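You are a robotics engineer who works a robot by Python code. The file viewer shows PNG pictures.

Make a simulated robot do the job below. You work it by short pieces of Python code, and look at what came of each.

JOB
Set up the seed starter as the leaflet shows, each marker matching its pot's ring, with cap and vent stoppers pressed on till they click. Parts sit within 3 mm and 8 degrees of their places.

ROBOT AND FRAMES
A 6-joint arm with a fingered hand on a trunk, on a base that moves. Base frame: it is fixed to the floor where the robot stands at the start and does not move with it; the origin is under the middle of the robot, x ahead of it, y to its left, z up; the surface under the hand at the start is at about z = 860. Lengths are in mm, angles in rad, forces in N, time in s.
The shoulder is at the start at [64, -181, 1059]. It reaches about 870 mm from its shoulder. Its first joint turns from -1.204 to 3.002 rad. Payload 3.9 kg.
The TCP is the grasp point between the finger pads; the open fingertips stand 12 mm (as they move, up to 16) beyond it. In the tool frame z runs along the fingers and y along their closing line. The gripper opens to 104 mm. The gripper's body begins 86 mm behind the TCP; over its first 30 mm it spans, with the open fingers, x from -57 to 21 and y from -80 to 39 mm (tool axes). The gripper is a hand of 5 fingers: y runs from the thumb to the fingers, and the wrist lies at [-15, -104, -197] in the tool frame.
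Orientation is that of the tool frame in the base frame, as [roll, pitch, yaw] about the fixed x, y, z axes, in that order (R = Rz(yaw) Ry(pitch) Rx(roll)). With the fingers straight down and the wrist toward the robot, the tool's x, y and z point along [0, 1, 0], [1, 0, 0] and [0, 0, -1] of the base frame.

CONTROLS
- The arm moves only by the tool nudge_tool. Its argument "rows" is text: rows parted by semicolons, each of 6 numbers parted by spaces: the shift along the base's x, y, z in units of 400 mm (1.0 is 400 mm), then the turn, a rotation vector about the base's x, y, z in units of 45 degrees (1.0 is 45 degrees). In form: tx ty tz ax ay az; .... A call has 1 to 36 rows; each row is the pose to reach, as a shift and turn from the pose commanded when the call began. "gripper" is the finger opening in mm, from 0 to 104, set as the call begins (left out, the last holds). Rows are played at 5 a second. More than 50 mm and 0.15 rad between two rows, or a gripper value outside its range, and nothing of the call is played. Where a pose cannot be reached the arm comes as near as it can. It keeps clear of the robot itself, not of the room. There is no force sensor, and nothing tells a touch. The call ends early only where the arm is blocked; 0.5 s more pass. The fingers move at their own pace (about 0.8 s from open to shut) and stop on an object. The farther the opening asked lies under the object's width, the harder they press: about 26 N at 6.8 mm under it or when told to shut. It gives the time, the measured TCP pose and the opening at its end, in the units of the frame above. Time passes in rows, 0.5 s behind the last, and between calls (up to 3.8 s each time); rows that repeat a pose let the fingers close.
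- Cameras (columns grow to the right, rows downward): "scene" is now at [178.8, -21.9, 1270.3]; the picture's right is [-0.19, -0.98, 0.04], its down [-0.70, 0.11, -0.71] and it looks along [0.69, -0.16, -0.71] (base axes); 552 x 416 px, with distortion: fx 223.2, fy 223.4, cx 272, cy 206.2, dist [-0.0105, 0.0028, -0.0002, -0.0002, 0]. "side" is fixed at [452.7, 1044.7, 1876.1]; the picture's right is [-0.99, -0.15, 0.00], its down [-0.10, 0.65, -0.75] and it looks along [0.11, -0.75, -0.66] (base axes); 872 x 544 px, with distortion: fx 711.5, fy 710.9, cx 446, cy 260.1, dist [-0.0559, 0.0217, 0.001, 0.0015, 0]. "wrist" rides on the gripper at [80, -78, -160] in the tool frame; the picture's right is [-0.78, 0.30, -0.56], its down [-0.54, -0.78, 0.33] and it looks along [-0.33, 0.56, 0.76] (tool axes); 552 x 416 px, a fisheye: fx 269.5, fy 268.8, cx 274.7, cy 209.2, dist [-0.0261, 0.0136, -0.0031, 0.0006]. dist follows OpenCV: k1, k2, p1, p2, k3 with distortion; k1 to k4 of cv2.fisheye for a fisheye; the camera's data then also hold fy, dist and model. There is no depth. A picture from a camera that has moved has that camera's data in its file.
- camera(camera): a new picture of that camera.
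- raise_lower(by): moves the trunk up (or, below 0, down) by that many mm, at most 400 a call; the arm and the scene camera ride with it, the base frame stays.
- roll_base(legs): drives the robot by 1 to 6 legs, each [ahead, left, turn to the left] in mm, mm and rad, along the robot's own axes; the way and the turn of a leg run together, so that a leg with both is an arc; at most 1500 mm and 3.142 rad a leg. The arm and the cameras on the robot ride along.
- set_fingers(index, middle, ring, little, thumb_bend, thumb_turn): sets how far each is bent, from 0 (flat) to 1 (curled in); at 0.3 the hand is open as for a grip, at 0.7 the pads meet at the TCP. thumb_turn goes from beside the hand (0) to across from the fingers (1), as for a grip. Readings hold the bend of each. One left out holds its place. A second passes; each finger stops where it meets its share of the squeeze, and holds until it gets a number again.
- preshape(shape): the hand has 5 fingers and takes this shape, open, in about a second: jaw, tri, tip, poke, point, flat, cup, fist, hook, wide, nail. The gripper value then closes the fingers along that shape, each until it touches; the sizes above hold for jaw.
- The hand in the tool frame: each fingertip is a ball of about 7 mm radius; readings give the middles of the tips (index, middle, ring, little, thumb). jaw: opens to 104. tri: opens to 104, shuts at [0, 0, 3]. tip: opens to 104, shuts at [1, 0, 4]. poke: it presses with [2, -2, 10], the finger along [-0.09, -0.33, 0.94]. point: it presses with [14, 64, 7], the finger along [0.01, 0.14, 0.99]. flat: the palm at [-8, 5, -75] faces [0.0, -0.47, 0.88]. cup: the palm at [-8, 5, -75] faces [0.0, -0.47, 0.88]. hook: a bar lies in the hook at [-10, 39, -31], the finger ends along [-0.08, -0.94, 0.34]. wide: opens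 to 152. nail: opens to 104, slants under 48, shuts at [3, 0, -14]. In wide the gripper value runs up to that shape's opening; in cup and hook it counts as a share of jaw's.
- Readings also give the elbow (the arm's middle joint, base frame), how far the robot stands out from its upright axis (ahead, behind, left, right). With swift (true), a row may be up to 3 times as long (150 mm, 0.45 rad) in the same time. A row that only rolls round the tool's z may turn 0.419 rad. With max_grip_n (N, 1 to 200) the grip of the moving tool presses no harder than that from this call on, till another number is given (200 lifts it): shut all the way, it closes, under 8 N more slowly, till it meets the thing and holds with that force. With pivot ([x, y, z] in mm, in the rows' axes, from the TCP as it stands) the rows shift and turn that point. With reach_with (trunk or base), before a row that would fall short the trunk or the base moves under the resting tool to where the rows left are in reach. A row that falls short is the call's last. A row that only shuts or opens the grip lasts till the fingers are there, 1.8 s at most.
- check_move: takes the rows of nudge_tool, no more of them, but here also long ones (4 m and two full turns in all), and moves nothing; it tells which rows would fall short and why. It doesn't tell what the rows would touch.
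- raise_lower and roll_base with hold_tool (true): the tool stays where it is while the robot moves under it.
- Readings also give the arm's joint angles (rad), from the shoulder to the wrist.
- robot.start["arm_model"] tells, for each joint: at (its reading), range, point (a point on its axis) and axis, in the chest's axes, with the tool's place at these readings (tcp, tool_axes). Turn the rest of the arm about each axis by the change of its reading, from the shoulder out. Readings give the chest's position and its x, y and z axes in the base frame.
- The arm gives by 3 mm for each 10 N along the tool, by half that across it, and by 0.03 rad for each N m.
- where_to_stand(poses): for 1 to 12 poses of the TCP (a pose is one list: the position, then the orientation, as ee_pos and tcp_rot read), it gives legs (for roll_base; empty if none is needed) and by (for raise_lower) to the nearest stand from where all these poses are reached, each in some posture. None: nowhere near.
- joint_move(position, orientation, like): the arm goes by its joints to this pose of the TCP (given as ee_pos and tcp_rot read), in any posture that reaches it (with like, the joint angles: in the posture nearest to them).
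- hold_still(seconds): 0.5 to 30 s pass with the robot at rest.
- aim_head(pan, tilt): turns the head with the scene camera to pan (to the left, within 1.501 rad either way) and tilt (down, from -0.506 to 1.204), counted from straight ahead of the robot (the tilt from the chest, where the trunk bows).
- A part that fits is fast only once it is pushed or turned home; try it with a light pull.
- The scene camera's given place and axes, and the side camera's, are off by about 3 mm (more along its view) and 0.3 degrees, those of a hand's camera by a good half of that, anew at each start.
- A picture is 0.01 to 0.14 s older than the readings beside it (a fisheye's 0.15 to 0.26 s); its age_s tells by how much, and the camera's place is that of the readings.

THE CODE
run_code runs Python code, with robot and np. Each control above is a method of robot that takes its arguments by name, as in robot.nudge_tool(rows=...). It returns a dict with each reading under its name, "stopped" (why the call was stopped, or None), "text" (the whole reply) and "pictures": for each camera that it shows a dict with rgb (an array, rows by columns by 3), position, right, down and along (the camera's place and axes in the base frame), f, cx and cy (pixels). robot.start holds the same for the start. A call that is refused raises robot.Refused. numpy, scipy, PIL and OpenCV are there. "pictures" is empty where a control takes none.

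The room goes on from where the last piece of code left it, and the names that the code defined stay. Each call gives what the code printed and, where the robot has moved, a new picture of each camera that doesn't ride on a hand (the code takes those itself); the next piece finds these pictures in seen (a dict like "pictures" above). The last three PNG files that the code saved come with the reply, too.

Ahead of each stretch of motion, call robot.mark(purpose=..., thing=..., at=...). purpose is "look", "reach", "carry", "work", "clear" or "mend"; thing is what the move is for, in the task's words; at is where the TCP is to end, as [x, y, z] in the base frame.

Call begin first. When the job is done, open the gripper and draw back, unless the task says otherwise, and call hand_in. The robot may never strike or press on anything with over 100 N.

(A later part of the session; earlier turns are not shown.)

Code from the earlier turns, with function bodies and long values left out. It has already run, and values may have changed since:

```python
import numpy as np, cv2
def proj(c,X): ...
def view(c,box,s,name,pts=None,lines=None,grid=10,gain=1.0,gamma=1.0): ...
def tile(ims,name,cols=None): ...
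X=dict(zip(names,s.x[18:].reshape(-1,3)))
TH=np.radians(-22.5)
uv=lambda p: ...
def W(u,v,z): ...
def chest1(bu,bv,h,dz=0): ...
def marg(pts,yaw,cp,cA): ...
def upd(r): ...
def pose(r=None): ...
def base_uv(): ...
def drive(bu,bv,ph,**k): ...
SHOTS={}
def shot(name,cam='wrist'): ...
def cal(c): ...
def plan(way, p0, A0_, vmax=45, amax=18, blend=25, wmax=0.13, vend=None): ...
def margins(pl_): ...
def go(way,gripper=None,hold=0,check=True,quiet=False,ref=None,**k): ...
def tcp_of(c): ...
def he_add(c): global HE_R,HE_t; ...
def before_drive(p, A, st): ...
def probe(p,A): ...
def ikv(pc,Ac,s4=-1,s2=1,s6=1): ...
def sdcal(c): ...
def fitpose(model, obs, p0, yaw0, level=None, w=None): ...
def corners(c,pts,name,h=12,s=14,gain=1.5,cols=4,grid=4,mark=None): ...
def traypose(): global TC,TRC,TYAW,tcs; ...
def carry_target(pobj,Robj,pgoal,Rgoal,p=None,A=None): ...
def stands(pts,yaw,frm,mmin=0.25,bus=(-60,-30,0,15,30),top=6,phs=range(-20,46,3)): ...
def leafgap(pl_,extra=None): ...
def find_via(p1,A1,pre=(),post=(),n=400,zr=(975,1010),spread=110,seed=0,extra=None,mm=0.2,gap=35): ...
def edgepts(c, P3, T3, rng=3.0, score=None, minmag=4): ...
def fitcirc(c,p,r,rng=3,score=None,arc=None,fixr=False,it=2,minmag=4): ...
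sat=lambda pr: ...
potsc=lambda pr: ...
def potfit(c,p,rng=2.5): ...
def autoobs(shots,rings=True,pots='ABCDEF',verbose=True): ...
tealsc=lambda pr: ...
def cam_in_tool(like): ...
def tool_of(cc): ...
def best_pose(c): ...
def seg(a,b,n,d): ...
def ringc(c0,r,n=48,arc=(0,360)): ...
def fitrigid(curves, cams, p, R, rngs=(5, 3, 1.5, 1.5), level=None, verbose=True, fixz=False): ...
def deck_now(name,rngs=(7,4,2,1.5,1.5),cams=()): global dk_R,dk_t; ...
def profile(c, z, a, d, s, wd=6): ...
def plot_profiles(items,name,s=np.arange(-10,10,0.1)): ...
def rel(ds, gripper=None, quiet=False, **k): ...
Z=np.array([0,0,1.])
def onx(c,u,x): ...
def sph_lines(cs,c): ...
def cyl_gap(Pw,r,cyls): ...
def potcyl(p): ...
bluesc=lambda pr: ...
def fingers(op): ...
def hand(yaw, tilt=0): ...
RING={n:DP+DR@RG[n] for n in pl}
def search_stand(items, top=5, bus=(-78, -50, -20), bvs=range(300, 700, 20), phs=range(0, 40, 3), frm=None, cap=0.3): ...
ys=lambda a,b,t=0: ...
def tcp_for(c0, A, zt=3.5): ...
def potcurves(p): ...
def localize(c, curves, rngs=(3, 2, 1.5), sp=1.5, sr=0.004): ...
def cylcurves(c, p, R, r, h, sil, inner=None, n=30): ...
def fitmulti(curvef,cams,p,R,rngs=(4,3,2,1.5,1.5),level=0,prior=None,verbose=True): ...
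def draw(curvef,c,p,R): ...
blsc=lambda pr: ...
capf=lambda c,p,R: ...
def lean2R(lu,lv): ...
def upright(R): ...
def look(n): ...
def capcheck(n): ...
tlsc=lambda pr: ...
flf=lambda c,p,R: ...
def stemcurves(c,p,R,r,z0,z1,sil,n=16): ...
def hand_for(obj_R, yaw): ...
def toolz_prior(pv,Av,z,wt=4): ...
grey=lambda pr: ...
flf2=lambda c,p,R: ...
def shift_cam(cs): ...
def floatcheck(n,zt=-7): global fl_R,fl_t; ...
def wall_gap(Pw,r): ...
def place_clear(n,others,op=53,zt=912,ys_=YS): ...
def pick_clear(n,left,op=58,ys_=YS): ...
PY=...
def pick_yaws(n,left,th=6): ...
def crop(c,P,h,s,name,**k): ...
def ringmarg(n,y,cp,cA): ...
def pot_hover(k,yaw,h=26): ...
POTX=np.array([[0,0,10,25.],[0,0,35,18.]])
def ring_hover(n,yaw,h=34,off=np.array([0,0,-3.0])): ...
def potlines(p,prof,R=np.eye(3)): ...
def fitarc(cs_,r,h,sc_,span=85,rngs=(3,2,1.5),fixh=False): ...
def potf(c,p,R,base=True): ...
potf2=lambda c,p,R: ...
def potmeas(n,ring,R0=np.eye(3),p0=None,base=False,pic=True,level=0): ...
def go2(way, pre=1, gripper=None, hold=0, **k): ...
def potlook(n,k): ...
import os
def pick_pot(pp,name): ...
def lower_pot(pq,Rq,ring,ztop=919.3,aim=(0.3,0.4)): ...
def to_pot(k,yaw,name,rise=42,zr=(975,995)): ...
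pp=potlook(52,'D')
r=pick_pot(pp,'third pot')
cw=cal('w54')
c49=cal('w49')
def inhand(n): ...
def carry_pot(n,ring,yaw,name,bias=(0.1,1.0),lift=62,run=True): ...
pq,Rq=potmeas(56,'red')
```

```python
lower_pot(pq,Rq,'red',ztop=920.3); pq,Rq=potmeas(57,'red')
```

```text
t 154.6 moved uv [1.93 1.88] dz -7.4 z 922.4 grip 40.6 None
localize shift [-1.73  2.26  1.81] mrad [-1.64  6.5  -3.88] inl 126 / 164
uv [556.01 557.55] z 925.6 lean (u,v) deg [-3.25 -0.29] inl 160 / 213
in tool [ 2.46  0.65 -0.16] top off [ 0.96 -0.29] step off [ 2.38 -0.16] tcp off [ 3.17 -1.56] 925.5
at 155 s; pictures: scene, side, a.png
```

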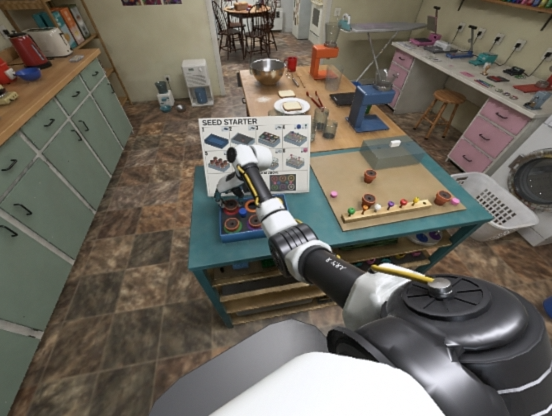

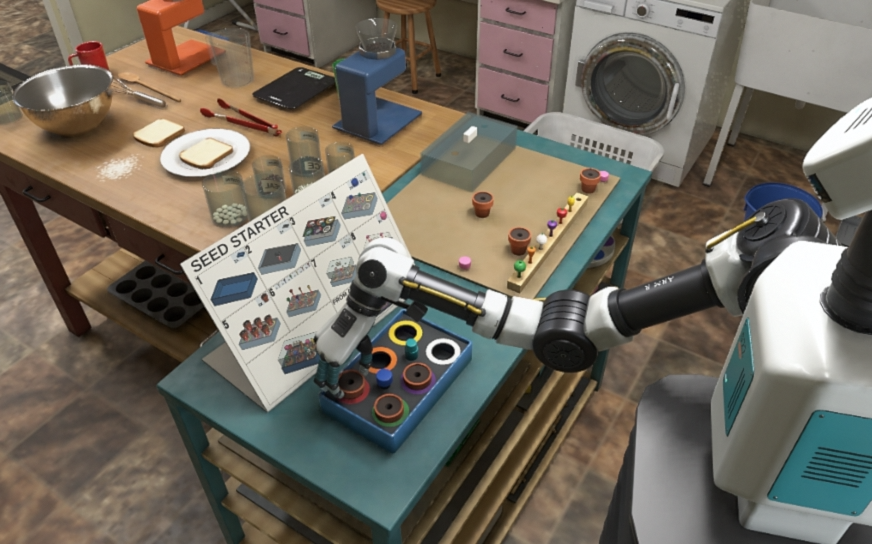

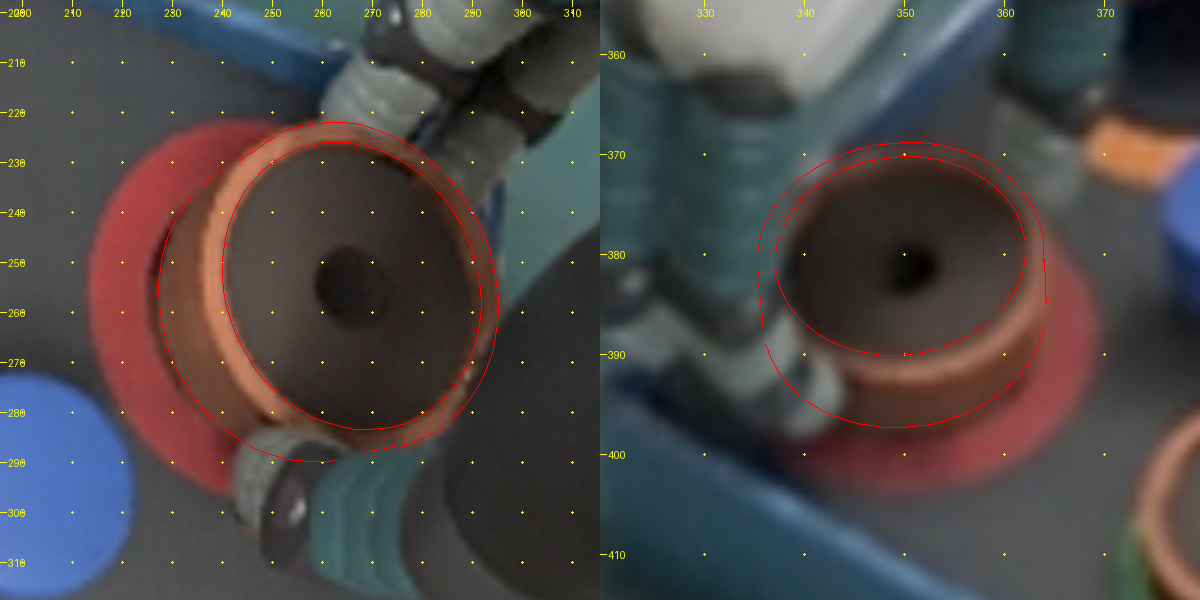

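```python
d=W(-2.2,0.3,0); robot.mark(purpose='mend',thing='third pot in the red ring',at=list(map(float,pose()[0]+d-Z*4)))
rel([Z*4.5+d*.4,Z*5+d,Z*3+d,d-Z*0.5,d-Z*0.5]); pq,Rq=potmeas(58,'red')
```

```text
t 155.8 moved uv [-1.63 -0.24] dz -3.3 z 919.1 grip 40.8 None
localize shift [-1.57  2.38  3.42] mrad [-1.44  5.11 -7.87] inl 125 / 167
uv [554.23 557.07] z 922.6 lean (u,v) deg [-2.29 -0.58] inl 157 / 194
in tool [ 1.96  0.61 -0.3 ] top off [-0.82 -0.77] step off [ 0.19 -0.52] tcp off [ 0.92 -1.86] 922.3
at 156 s; pictures: scene, side, a.png
```

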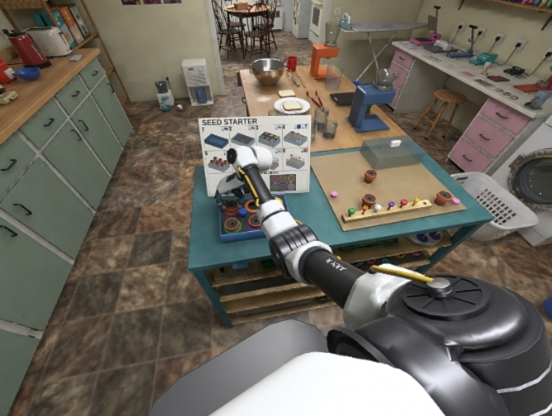

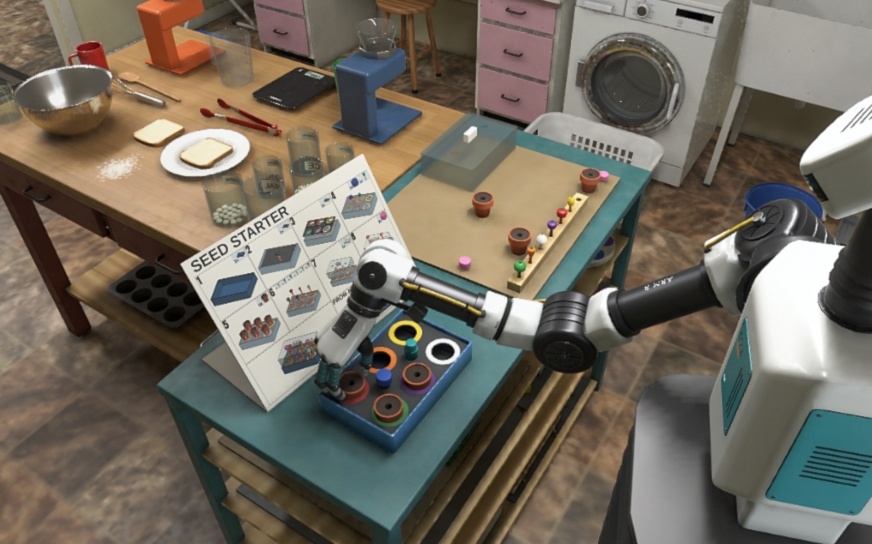

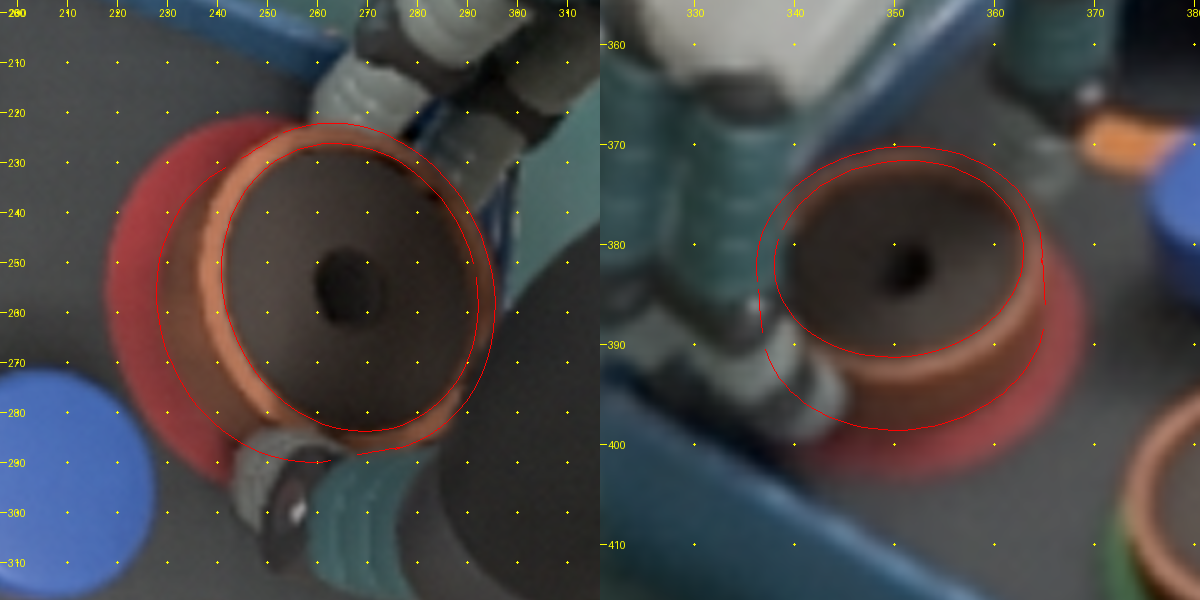

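```python
print({k:pick_yaws(k,'CEF') for k in 'CEF'})
items={k:(X['pot'+k]-Z*3,[(y,0) for y in pick_yaws(k,'CEF')]) for k in 'CEF'}
items.update({n:(np.r_[RING[n][:2],920],[(y,0) for y in PY[n]]) for n in ('orange','white','yellow')})
R_=search_stand(items,top=8,bus=(-78,-50),bvs=range(300,520,20),phs=range(6,40,3),frm=base_uv() if False else (-68.6,532.6,16.9),cap=0.3)
print(base_uv())
```

```text
{'C': [-75, -70, -65, -60, -55, -50, -45, -40, -35, -30, -25, -20, -15, -10, -5, 0, 5, 10, 15, 20, 25, 30, 35, 40, 45, 50, 55, 60, 65, 70, 75, 80, 85, 90], 'E': [-75, -70, -65, 45, 50, 55, 60, 65, 70, 75, 80, 85, 90], 'F': [-75, -70, -65, -60, -55, -50, -45, -40, -35, -30, -25, -20, -15, -10, -5, 0, 5, 10, 15, 20, 25, 30, 35, 40, 45, 50, 55, 60, 65, 70, 75, 80, 85, 90]}
   (0.25, (-50, 460, 18), {'C': ((-35, 0), 0.42), 'E': ((65, 0), 0.51), 'F': ((-75, 0), 0.27), 'orange': ((70, 0), 0.27), 'white': ((80, 0), 0.25), 'yellow': ((55, 0), 0.36)})
   (0.25, (-78, 440, 21), {'C': ((-35, 0), 0.32), 'E': ((65, 0), 0.53), 'F': ((-75, 0), 0.25), 'orange': ((70, 0), 0.33), 'white': ((80, 0), 0.27), 'yellow': ((55, 0), 0.4)})
   (0.21, (-78, 440, 18), {'C': ((-35, 0), 0.24), 'E': ((55, 0), 0.57), 'F': ((-65, 0), 0.32), 'orange': ((75, 0), 0.3), 'white': ((80, 0), 0.21), 'yellow': ((60, 0), 0.36)})
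   (0.19, (-78, 420, 18), {'C': ((-30, 0), 0.35), 'E': ((60, 0), 0.63), 'F': ((-75, 0), 0.4), 'orange': ((75, 0), 0.29), 'white': ((80, 0), 0.19), 'yellow': ((60, 0), 0.34)})
   (0.18, (-50, 460, 15), {'C': ((-35, 0), 0.36), 'E': ((60, 0), 0.6), 'F': ((-60, 0), 0.33), 'orange': ((75, 0), 0.24), 'white': ((80, 0), 0.18), 'yellow': ((60, 0), 0.32)})
   (0.17, (-78, 400, 18), {'C': ((-30, 0), 0.43), 'E': ((65, 0), 0.62), 'F': ((-75, 0), 0.31), 'orange': ((80, 0), 0.3), 'white': ((80, 0), 0.17), 'yellow': ((65, 0), 0.33)})
   (0.16, (-78, 460, 21), {'C': ((-35, 0), 0.2), 'E': ((60, 0), 0.48), 'F': ((-60, 0), 0.16), 'orange': ((65, 0), 0.34), 'white': ((80, 0), 0.3), 'yellow': ((55, 0), 0.42)})
   (0.16, (-78, 380, 18), {'C': ((-30, 0), 0.5), 'E': ((65, 0), 0.63), 'F': ((-75, 0), 0.23), 'orange': ((85, 0), 0.31), 'white': ((80, 0), 0.16), 'yellow': ((70, 0), 0.31)})
[-68.5  532.52  16.89]
at 156 s; pictures: none, as the robot has not moved
```

```python
st=(-70,445,20); cp,cA=chest1(st[0],st[1],TH+np.radians(st[2]))
print({k:round(float(marg([X['pot'+k]+Z*h for h in (-3,65)],y,cp,cA)[1].min()),2) for k,y in (('C',-33),('E',65),('F',-72))},{n:round(float(ringmarg(n,y,cp,cA)),2) for n,y in (('orange',75),('white',80),('yellow',62))})
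pE,AE=pot_hover('E',65,h=55); pb,Ab=before_drive(pE,AE,st); print(uv(pb),pb[2])
p0,A0_=pose(); way=find_via(pb,Ab,pre=[(p0+Z*45,A0_)],zr=(968,985))
pl_=plan(way,p0,A0_); print(np.round(margins(pl_),2)); print(np.round([np.r_[uv(p),p[2]] for p,A in pl_]).T)
```

```text
{'C': 0.35, 'E': 0.53, 'F': 0.16} {'orange': 0.29, 'white': 0.26, 'yellow': 0.37}
[469.12  97.89] 968.1540542157428
via [504.69 291.59] 969 yaw 70 min margin 0.31 leaf gap 90
[0.34 0.34 0.31 0.31 0.33 0.36 0.41 0.46 0.53 0.6  0.65 0.61 0.59 0.58]
[[557. 556. 550. 541. 533. 525. 516. 508. 500. 492. 484. 477. 471. 469.]
 [555. 551. 517. 475. 433. 391. 349. 307. 265. 223. 180. 138. 110.  98.]
 [931. 956. 965. 965. 966. 967. 968. 968. 968. 968. 968. 968. 968. 968.]]
at 156 s; pictures: none, as the robot has not moved
```

```python
items={'C':(X['potC']-Z*3,ys(-40,-25)),'E':(X['potE']-Z*3,ys(55,70)),'F':(X['potF']-Z*3,ys(-80,-55))}
items.update({n:(np.r_[RING[n][:2],920],[(y,0) for y in PY[n]]) for n in ('orange','white','yellow')})
R_=search_stand(items,top=4,bus=(-76,-68,-60),bvs=range(420,470,10),phs=range(17,24,1),frm=(-68.6,532.6,16.9),cap=0.3); st=R_[0][2]
pb,Ab=before_drive(pE,AE,st); way=find_via(pb,Ab,pre=[(p0+Z*45,A0_)],zr=(968,985))
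robot.mark(purpose='reach',thing='fourth pot',at=list(map(float,pE-Z*55)))
go2(way,gripper=58,max_grip_n=10); drive(*st)
pp=potlook(59,'E')
```

```text
(0.27, (-76, 440, 21), {'C': ((-35, 0), 0.34), 'E': ((65, 0), 0.52), 'F': ((-80, 0), 0.27), 'orange': ((70, 0), 0.33), 'white': ((80, 0), 0.27), 'yellow': ((55, 0), 0.4)})
   (0.27, (-68, 450, 20), {'C': ((-35, 0), 0.35), 'E': ((65, 0), 0.53), 'F': ((-75, 0), 0.27), 'orange': ((70, 0), 0.31), 'white': ((80, 0), 0.27), 'yellow': ((55, 0), 0.39)})
   (0.25, (-60, 450, 20), {'C': ((-35, 0), 0.42), 'E': ((70, 0), 0.51), 'F': ((-80, 0), 0.25), 'orange': ((70, 0), 0.3), 'white': ((80, 0), 0.27), 'yellow': ((55, 0), 0.38)})
   (0.25, (-68, 440, 20), {'C': ((-35, 0), 0.4), 'E': ((65, 0), 0.51), 'F': ((-80, 0), 0.3), 'orange': ((70, 0), 0.3), 'white': ((80, 0), 0.25), 'yellow': ((55, 0), 0.37)})
via [503.92 288.81] 969 yaw 70 min margin 0.31 leaf gap 90
t 160.3 rows 15 tcp [467.1 -91.2 967.4] err [-0.73  1.78 -0.75] rot err mrad [-1.36 -3.11  0.26] grip 57.9 stopped None
leg [-37.03 -85.09   0.07] -> base [-78.73 443.53  21.3 ] None
(array([ 467.04, -151.6 ,  915.65]), np.float64(24.308788558320117), np.float64(20.91442308316692), 0.71, np.float64(0.21615750360660294)) [489.5   38.67] [490.05  40.08] in tool [ 0.43 -3.5  52.13]
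at 162 s; pictures: scene, side, a.png
```

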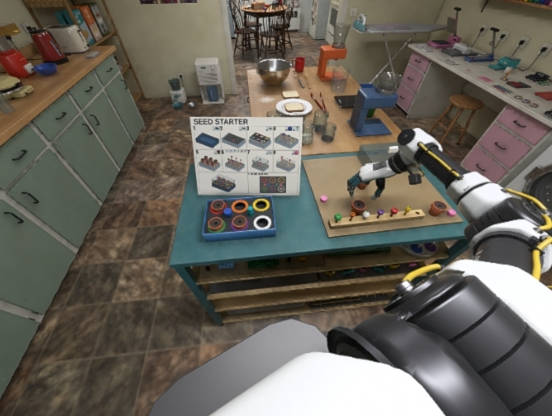

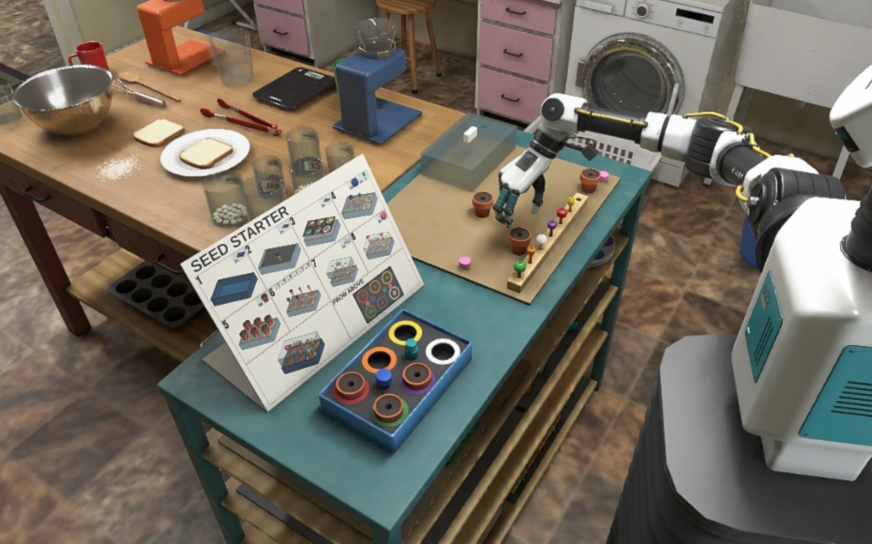

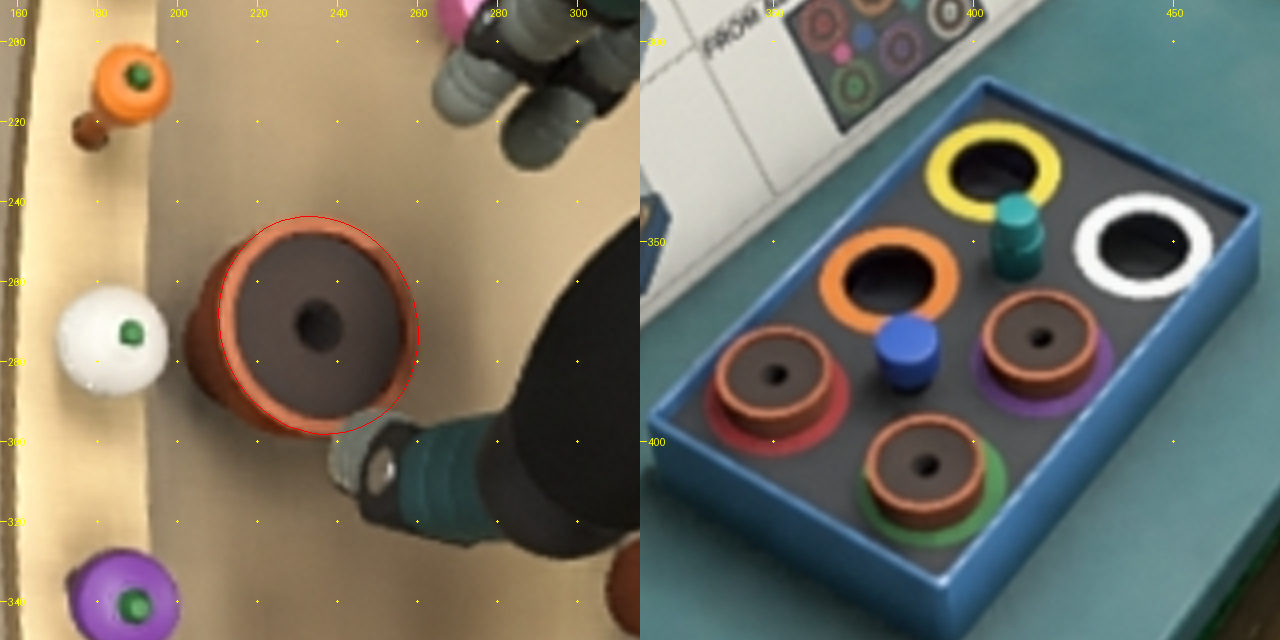

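```python
def deck_shift(n):
    s_=sdcal(SHOTS['sd%d'%n]); return uv(s_['position']-shift_cam(s_)['position'])
print([deck_shift(n).round(2) for n in (41,44,48,52,56,59)])
print(pick_clear('E','CEF',ys_=[60,65,70]))
r=pick_pot(pp,'fourth pot'); assert 39<r['grip_width']<47
ds=deck_shift(59)-deck_shift(48)
way=carry_pot(60,'orange',73,'fourth pot',bias=(0.0-ds[0],1.2-ds[1]),lift=72)
pq,Rq=potmeas(61,'orange')
```

```text
[array([ 0.03, -1.72]), array([ 0.  , -1.81]), array([ 0.32, -1.96]), array([ 0.38, -1.95]), array([ 0.44, -1.97]), array([ 1.37, -1.77])]
[11.71 13.36 15.58]
t 163.5 rows 4 tcp [ 466.2 -150.7  913.4] err [-1.25  0.92 -0.8 ] rot err mrad [-2.77  1.53 -0.01] grip 57.9 stopped None
t 165.2 grip 40.9 tcp [467.1, -151.7, 912.8] tips [[9.6, 26.9, 4.1], [-7.7, 28.7, 4.9], [-25.2, -6.1, -63.6], [-36.3, -5.5, -69.1], [0.4, -28.5, 2.9]] None
uv [489.51  39.72] z 915.8 lean (u,v) deg [-2.01  0.69] inl 117 / 145
in hand [ 0.54  0.98 -3.  ]
via [525.57 297.17] 996 yaw 68 min margin 0.29 leaf gap 79
[0.57 0.59 0.46 0.49 0.56 0.64 0.56 0.48 0.4  0.34 0.31 0.29 0.33 0.38 0.37 0.36]
[[490. 490. 492. 498. 504. 510. 516. 523. 529. 536. 543. 550. 553. 553. 553. 553.]
 [ 39.  39.  55.  98. 143. 187. 231. 275. 320. 364. 408. 452. 475. 476. 476. 476.]
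 [925. 956. 985. 987. 989. 991. 993. 995. 996. 995. 995. 995. 979. 952. 934. 927.]]
t 169.0 rows 17 tcp [692.  230.3 929.3] err [-1.31  2.27  2.3 ] rot err mrad [ 5.59 -2.01 -0.19] grip 40.8 stopped None
localize shift [-0.29  2.1   0.04] mrad [-1.06 -2.68 -6.62] inl 188 / 229
uv [550.89 480.45] z 932.0 lean (u,v) deg [-1.2   0.67] inl 148 / 207
in tool [ 0.39  0.36 -2.55] top off [-1.1   2.35] step off [-0.57  2.06] tcp off [-0.83  1.9 ] 929.4
at 169 s; pictures: scene, side, a.png
```

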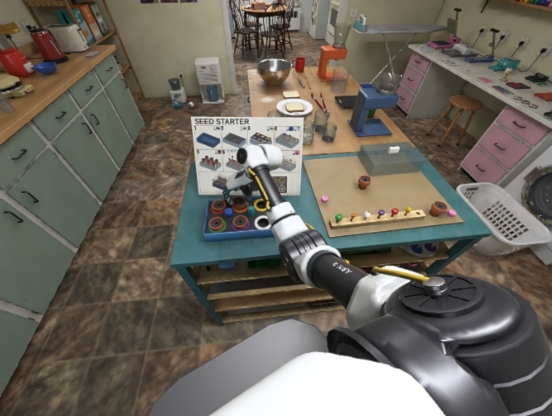

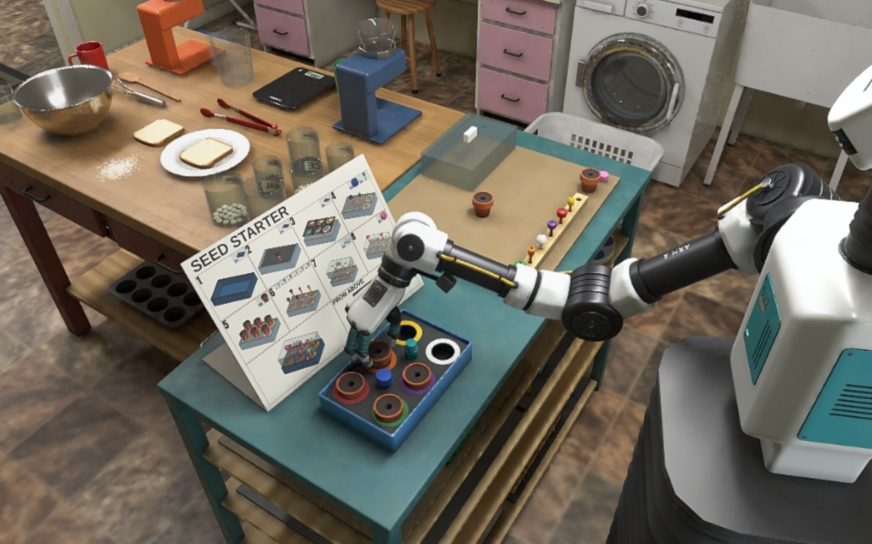

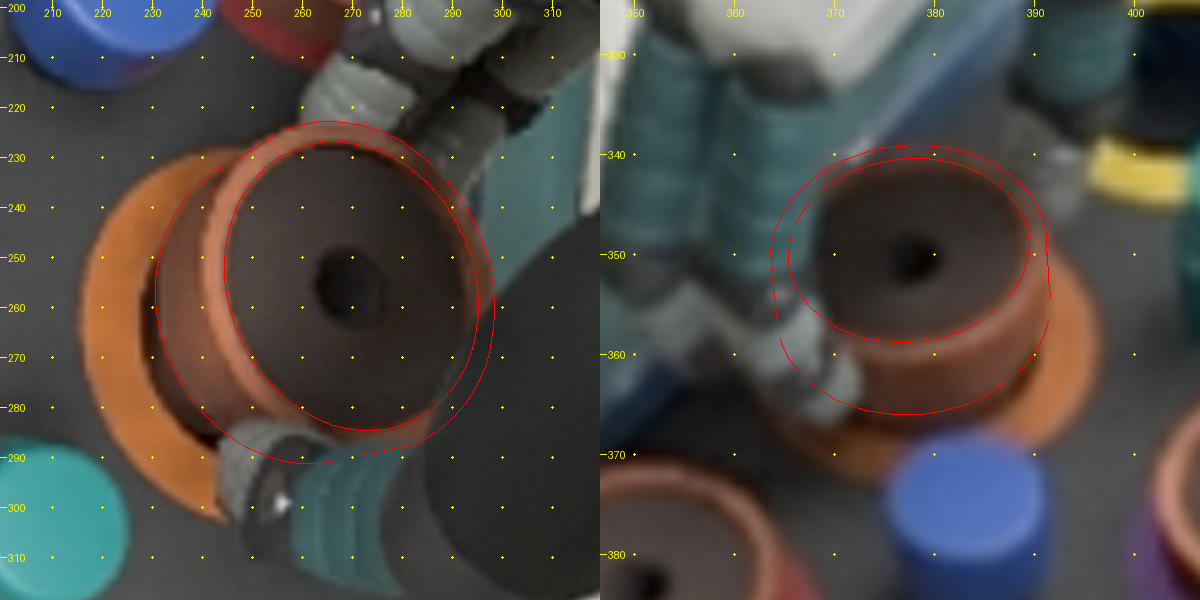

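```python
lower_pot(pq,Rq,'orange',ztop=919.5,aim=(0.0,0.3)); pq,Rq=potmeas(62,'orange')
```

```text
t 170.2 moved uv [ 1.54 -1.1 ] dz -12.7 z 916.6 grip 40.2 None
localize shift [-0.17  2.09  0.92] mrad [-1.34  0.62 -7.56] inl 174 / 236
uv [551.39 478.39] z 919.6 lean (u,v) deg [-0.03  1.35] inl 142 / 172
in tool [ 0.38  0.6  -2.19] top off [-0.59  0.29] step off [-0.58 -0.3 ] tcp off [-0.4  -0.39] 917.4
at 170 s; pictures: scene, side, a.png
```

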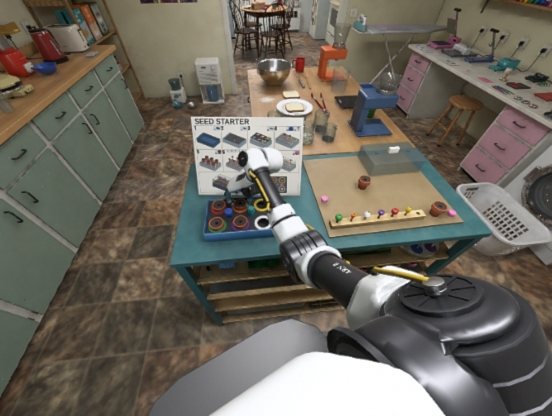

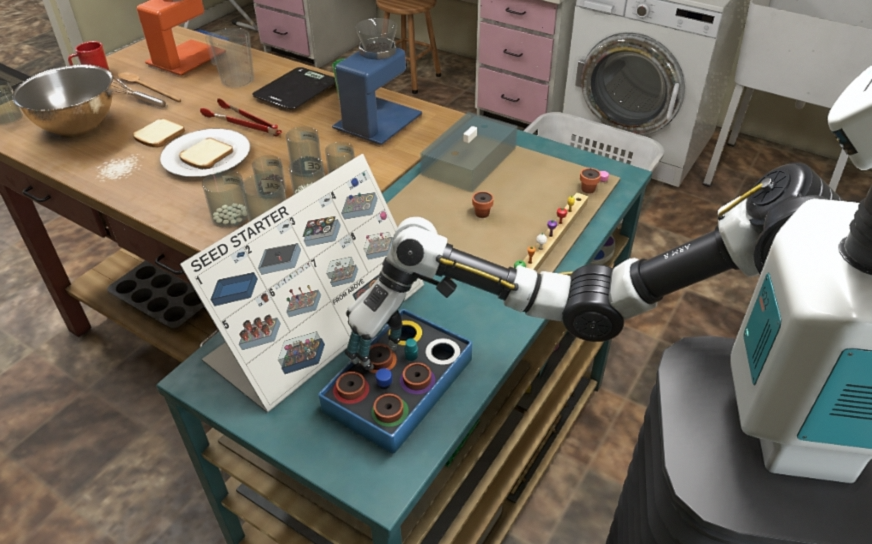

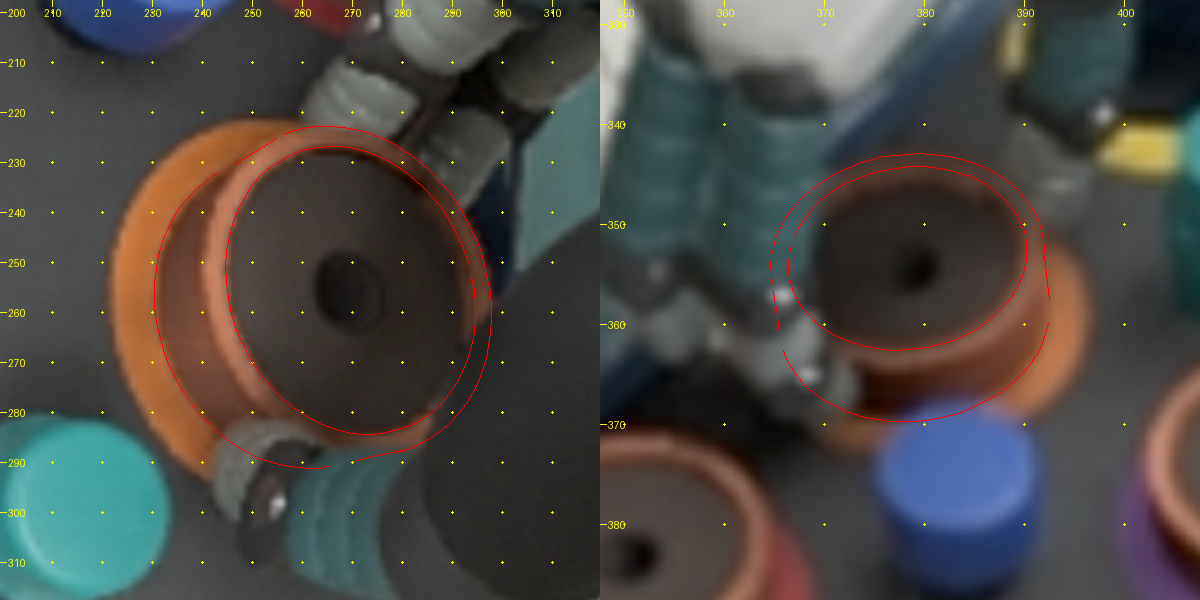

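```python
to_pot('C',-32,'fifth pot',rise=45); pp=potlook(63,'C')
```

```text
via [604.4   99.58] 975 yaw 4 min margin 0.37 leaf gap 36
t 175.3 rows 20 tcp [ 562.2 -271.3  938.4] err [ 1.54 -0.06 -0.57] rot err mrad [2.81 5.69 1.4 ] grip 58.4 stopped None
(array([ 560.49, -268.99,  915.47]), np.float64(24.74934261503163), np.float64(21.112866330703472), 0.29, np.float64(0.6610897662772743)) [620.76 -34.02] [621.69 -35.63] in tool [ 0.02 -2.75 22.95]
at 175 s; pictures: scene, side, a.png
```

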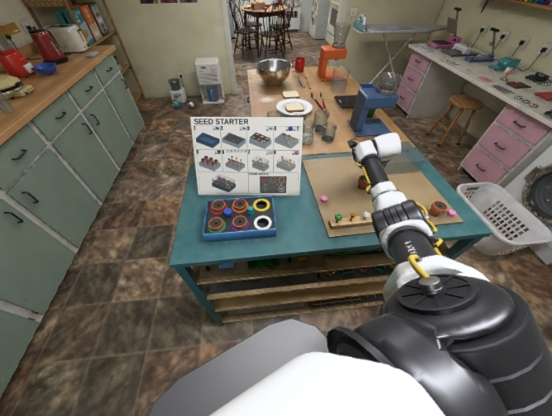

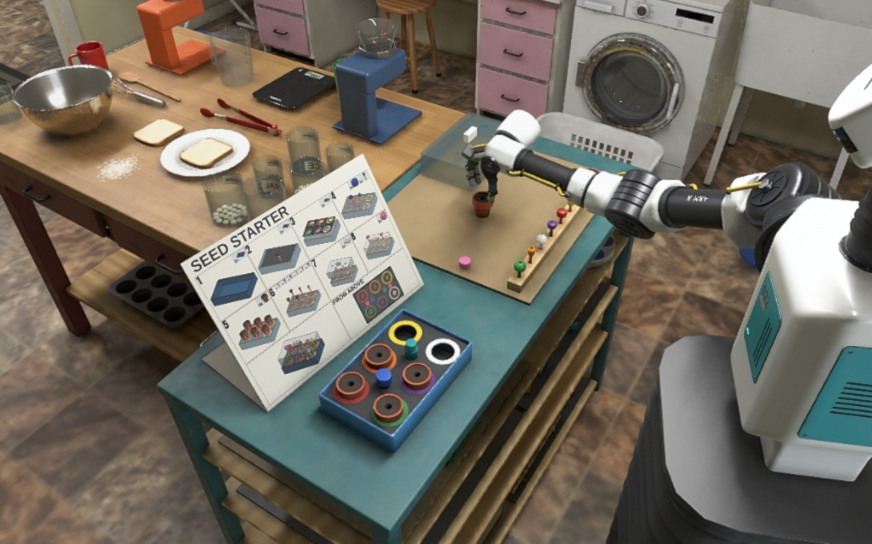

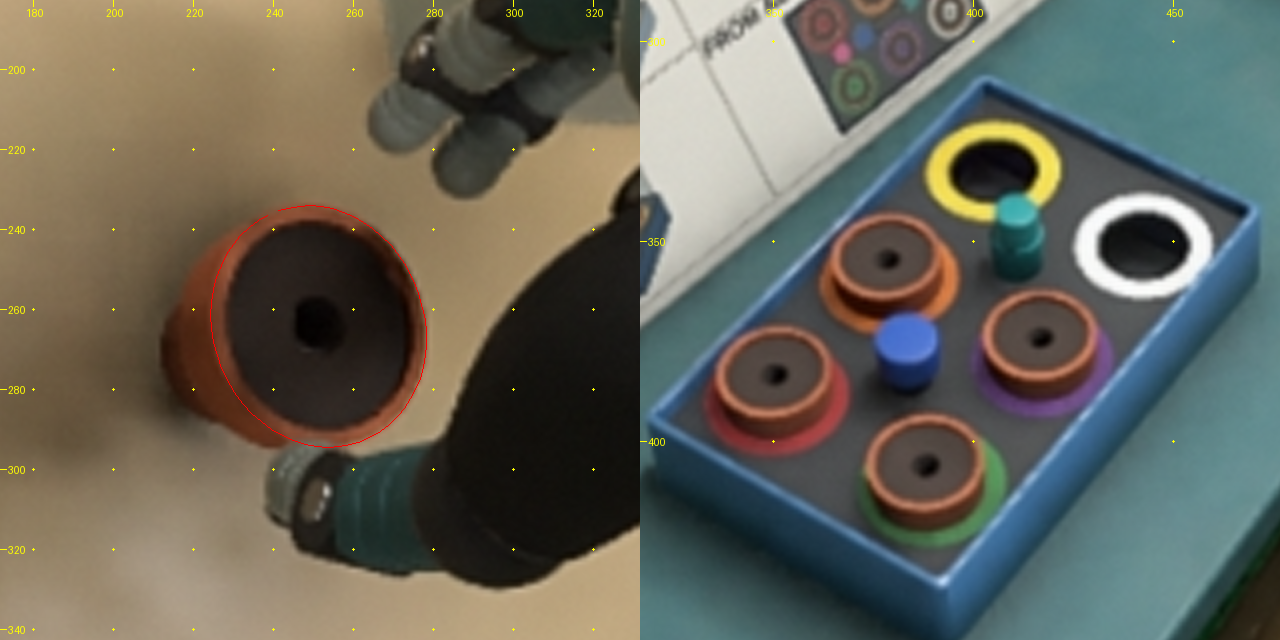

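```python
r=pick_pot(pp,'fifth pot'); assert 39<r['grip_width']<47
way=carry_pot(64,'yellow',62,'fifth pot',bias=(-0.8,1.8),lift=60)
pq,Rq=potmeas(65,'yellow')
```

```text
t 176.9 rows 3 tcp [ 559.6 -271.6  915.6] err [-0.84 -2.18  1.4 ] rot err mrad [-1.4   0.23  1.  ] grip 58.4 stopped None
t 178.3 grip 40.3 tcp [559.6, -271.6, 915.6] tips [[7.9, 27.4, 4.1], [-9.2, 26.8, 3.7], [-24.6, -7.8, -61.2], [-35.9, -8.9, -66.9], [-0.1, -30.0, 3.1]] None
uv [619.09 -37.46] z 913.4 lean (u,v) deg [-11.68   2.04] inl 54 / 108
in hand [-1.55 -1.2   2.26]
via [575.92 235.82] 995 yaw 30 min margin 0.38 leaf gap 52
[0.39 0.48 0.61 0.73 0.76 0.76 0.75 0.74 0.71 0.68 0.63 0.57 0.51 0.45 0.38 0.39 0.44 0.45 0.45]
[[ 621.  621.  618.  613.  607.  602.  597.  592.  586.  581.  576.  570.  564.  558.  552.  549.  549.  549.  549.]
 [ -37.  -36.  -18.   13.   45.   77.  109.  140.  172.  204.  236.  272.  308.  344.  380.  398.  398.  398.  398.]
 [ 928.  957.  977.  979.  981.  984.  986.  988.  991.  993.  995.  996.  997.  999. 1000.  983.  956.  939.  932.]]
Traceback (most recent call last):
  File "code131", line 2, in <module>
    way=carry_pot(64,'yellow',62,'fifth pot',bias=(-0.8,1.8),lift=60)
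  File "code122", line 10, in carry_pot
    assert abs(Rq[2,2])>0.997 and np.linalg.norm(o[:2])<5
           ^^^^^^^^^^^^^^^^^^^^^^^^^^^^^^^^^^^^^^^^^^^^^^
AssertionError
at 178 s; pictures: scene, side
```

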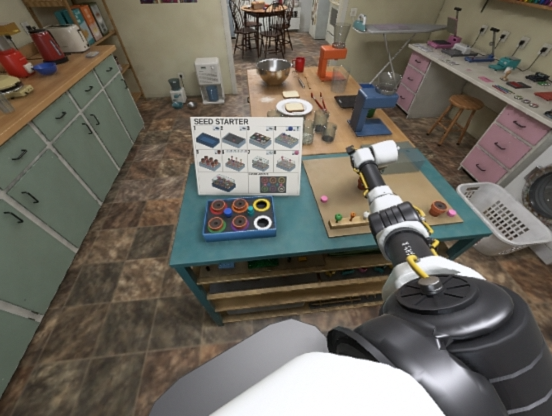

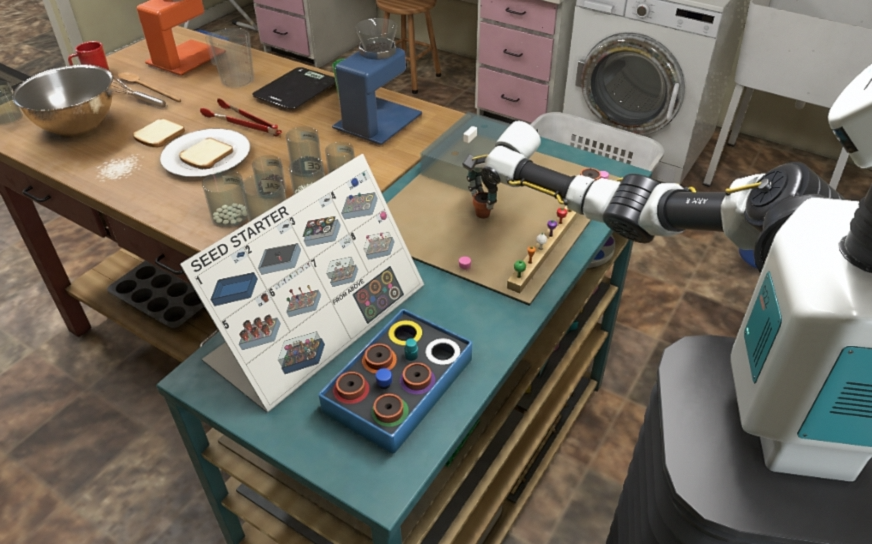

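```python
pq,Rq=inhand(65); cw=cal('w65'); p,A=pose(); sd=sdcal(shot('sd65','side'))
tile([view(cw,(215,205,315,305),6,'t.png',lines=draw(potf,cw,pq,Rq),gamma=.7),view(cw,(215,205,315,305),6,'t.png',gamma=.7),crop(sd,pp-Z*15,25,12,'t.png',gamma=.7)],'a.png',cols=3); os.remove('t.png')
```

```text
uv [619.14 -36.29] z 914.6 lean (u,v) deg [-10.73   3.22] inl 53 / 111
in hand [-0.53 -1.78  1.05]
at 178 s; pictures: a.png
```

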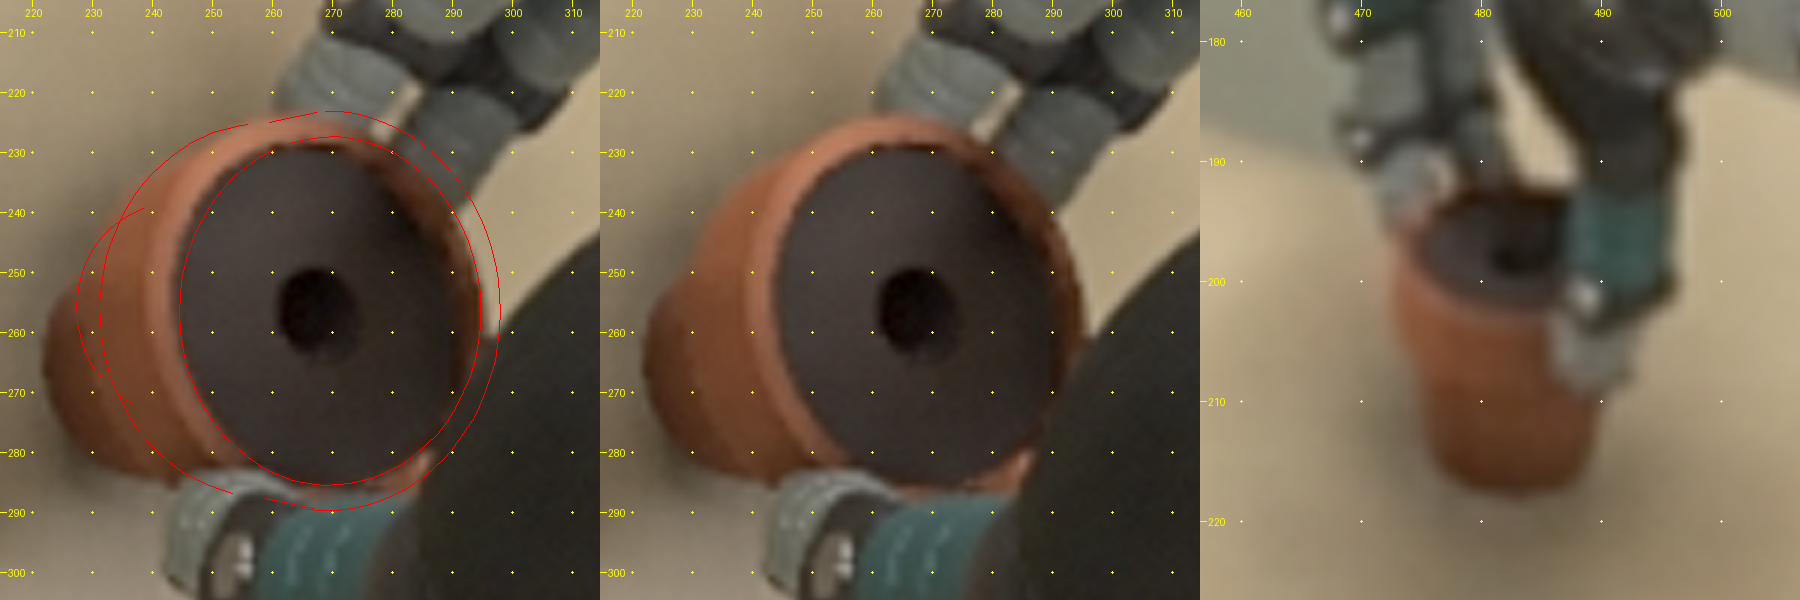

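```python
def inl(curvef,cams,p,R,tol=0.7):
    n=0
    for c in cams:
        for Pm,Dm,sc_ in curvef(c,p,R):
            Pw=Pm@R.T+p; e,ok,nn=edgepts(c,Pw,Dm@R.T,1.7,sc_,minmag=2.5)
            if ok.any(): n+=int((abs(((proj(c,Pw[ok])-e[ok])*nn[ok]).sum(1))<tol).sum())
    return n
def inhand(n):
    w=shot('w%d'%n); cw=cal(w); p,A=pose(); out=[]
    for o in ([0,2,-2],[2,1,0],[-2,0,-2],[2,-1,-2],[0,0,2],[0,1,-4]):
        pq,Rq=fitmulti(potf,[cw],p+A@o,np.eye(3),prior=toolz_prior(p,A,-1,wt=1),level=200,rngs=(4,3,2),verbose=False)
        pq,Rq=fitmulti(potf,[cw],pq,Rq,prior=toolz_prior(p,A,-1,wt=1),rngs=(1.5,1.5),level=20,verbose=False); out.append((inl(potf,[cw],pq,Rq),pq,Rq))
    k,pq,Rq=max(out,key=lambda o:o[0]); print('in hand',A.T@(pq-p),'lean',np.degrees(uv(Rq[:,2])),[o[0] for o in out]); return pq,Rq
way=carry_pot(66,'yellow',62,'fifth pot',bias=(-0.8,1.8),lift=60)
pq,Rq=potmeas(67,'yellow')
```

```text
in hand [ 0.41 -1.85  2.51] lean [-3.5  -0.05] [47, 103, 75, 106, 105, 59]
via [577.31 235.58] 995 yaw 30 min margin 0.38 leaf gap 51
[0.39 0.48 0.61 0.73 0.76 0.76 0.75 0.74 0.71 0.68 0.63 0.57 0.51 0.45 0.38 0.39 0.44 0.46 0.45]
[[ 621.  621.  618.  613.  608.  603.  598.  593.  588.  582.  577.  571.  566.  560.  554.  551.  551.  551.  551.]
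 [ -37.  -36.  -18.   13.   45.   77.  108.  140.  172.  204.  236.  271.  308.  344.  380.  397.  398.  398.  398.]
 [ 928.  957.  977.  979.  981.  984.  986.  988.  991.  993.  995.  996.  997.  999. 1000.  983.  956.  939.  933.]]
t 183.3 rows 20 tcp [659.9 157.2 931.6] err [-1.42  0.34 -0.91] rot err mrad [ 1.15  0.18 -3.2 ] grip 40.2 stopped None
localize shift [1.19 2.04 0.75] mrad [-1.57  0.06 -4.57] inl 174 / 203
uv [547.89 399.45] z 932.5 lean (u,v) deg [ 2.   -1.07] inl 156 / 219
in tool [ 0.51 -0.68 -0.83] top off [-1.03  1.1 ] step off [-1.9   1.56] tcp off [-0.26  1.45] 931.7
at 183 s; pictures: scene, side, a.png
```

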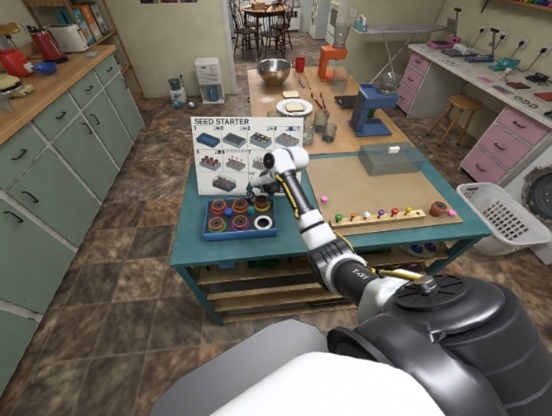

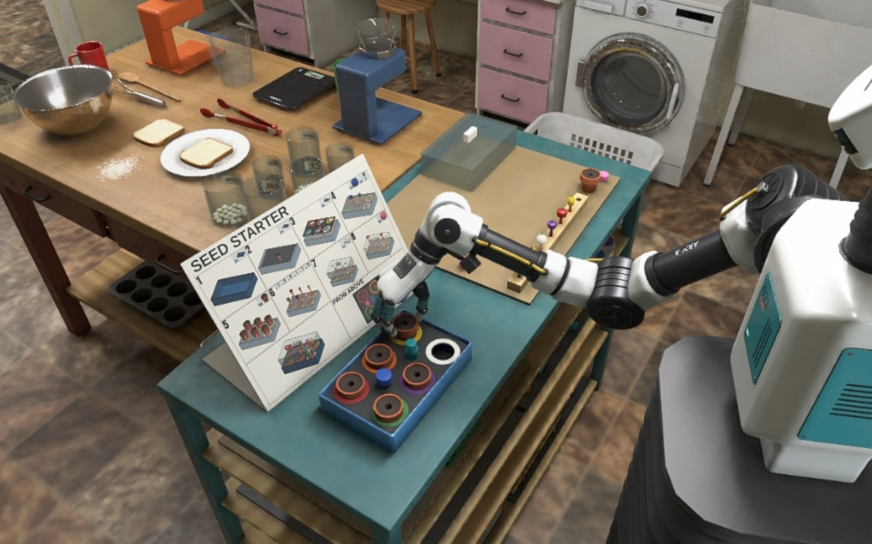

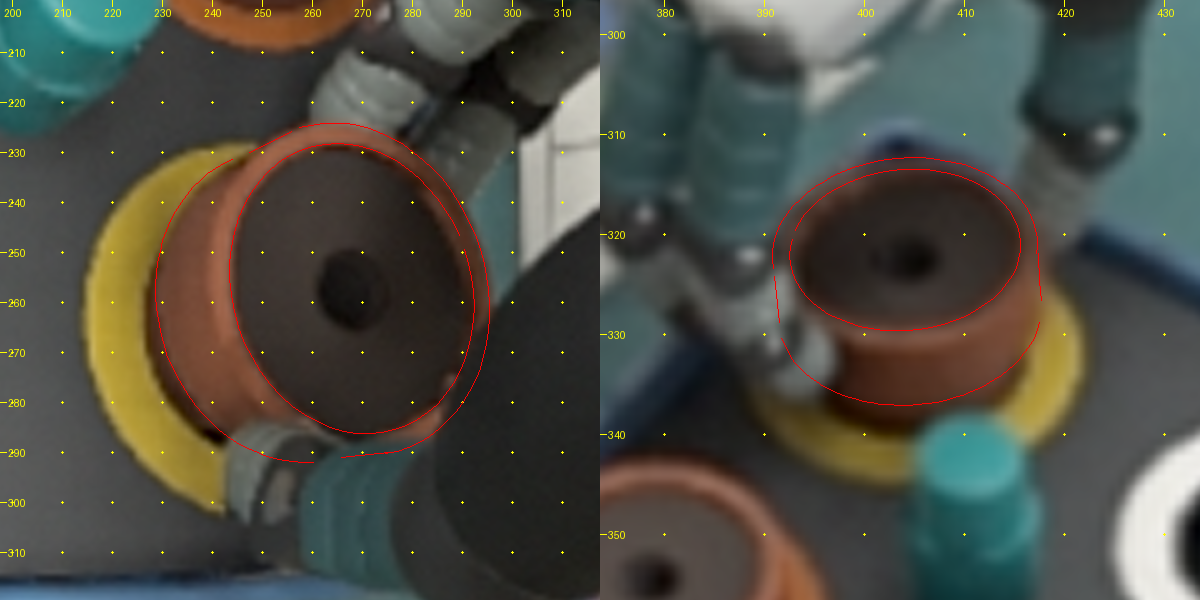

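```python
def lower_pot(pq,Rq,ring,ztop=919.5,aim=(0.0,0.2)):
    o=uv(pq-Rq[:,2]*13-RING[ring]); d=W(aim[0]-o[0],aim[1]-o[1],0); h=pq[2]-ztop
    return rel([d-Z*2,d-Z*h*.6,d-Z*h,d-Z*h])
lower_pot(pq,Rq,'yellow',ztop=920,aim=(-0.2,0.2)); pq,Rq=potmeas(68,'yellow')
```

```text
t 184.4 moved uv [1.99 0.93] dz -13.5 z 918.1 grip 39.7 None
localize shift [-0.19  0.88  1.51] mrad [-1.33 -0.84 -4.3 ] inl 168 / 201
uv [549.59 397.43] z 920.0 lean (u,v) deg [ 0.82 -1.56] inl 133 / 178
in tool [ 0.24 -0.9  -0.48] top off [ 0.67 -0.93] step off [ 0.31 -0.25] tcp off [ 1.31 -0.25] 919.6
at 184 s; pictures: scene, side, a.png
```

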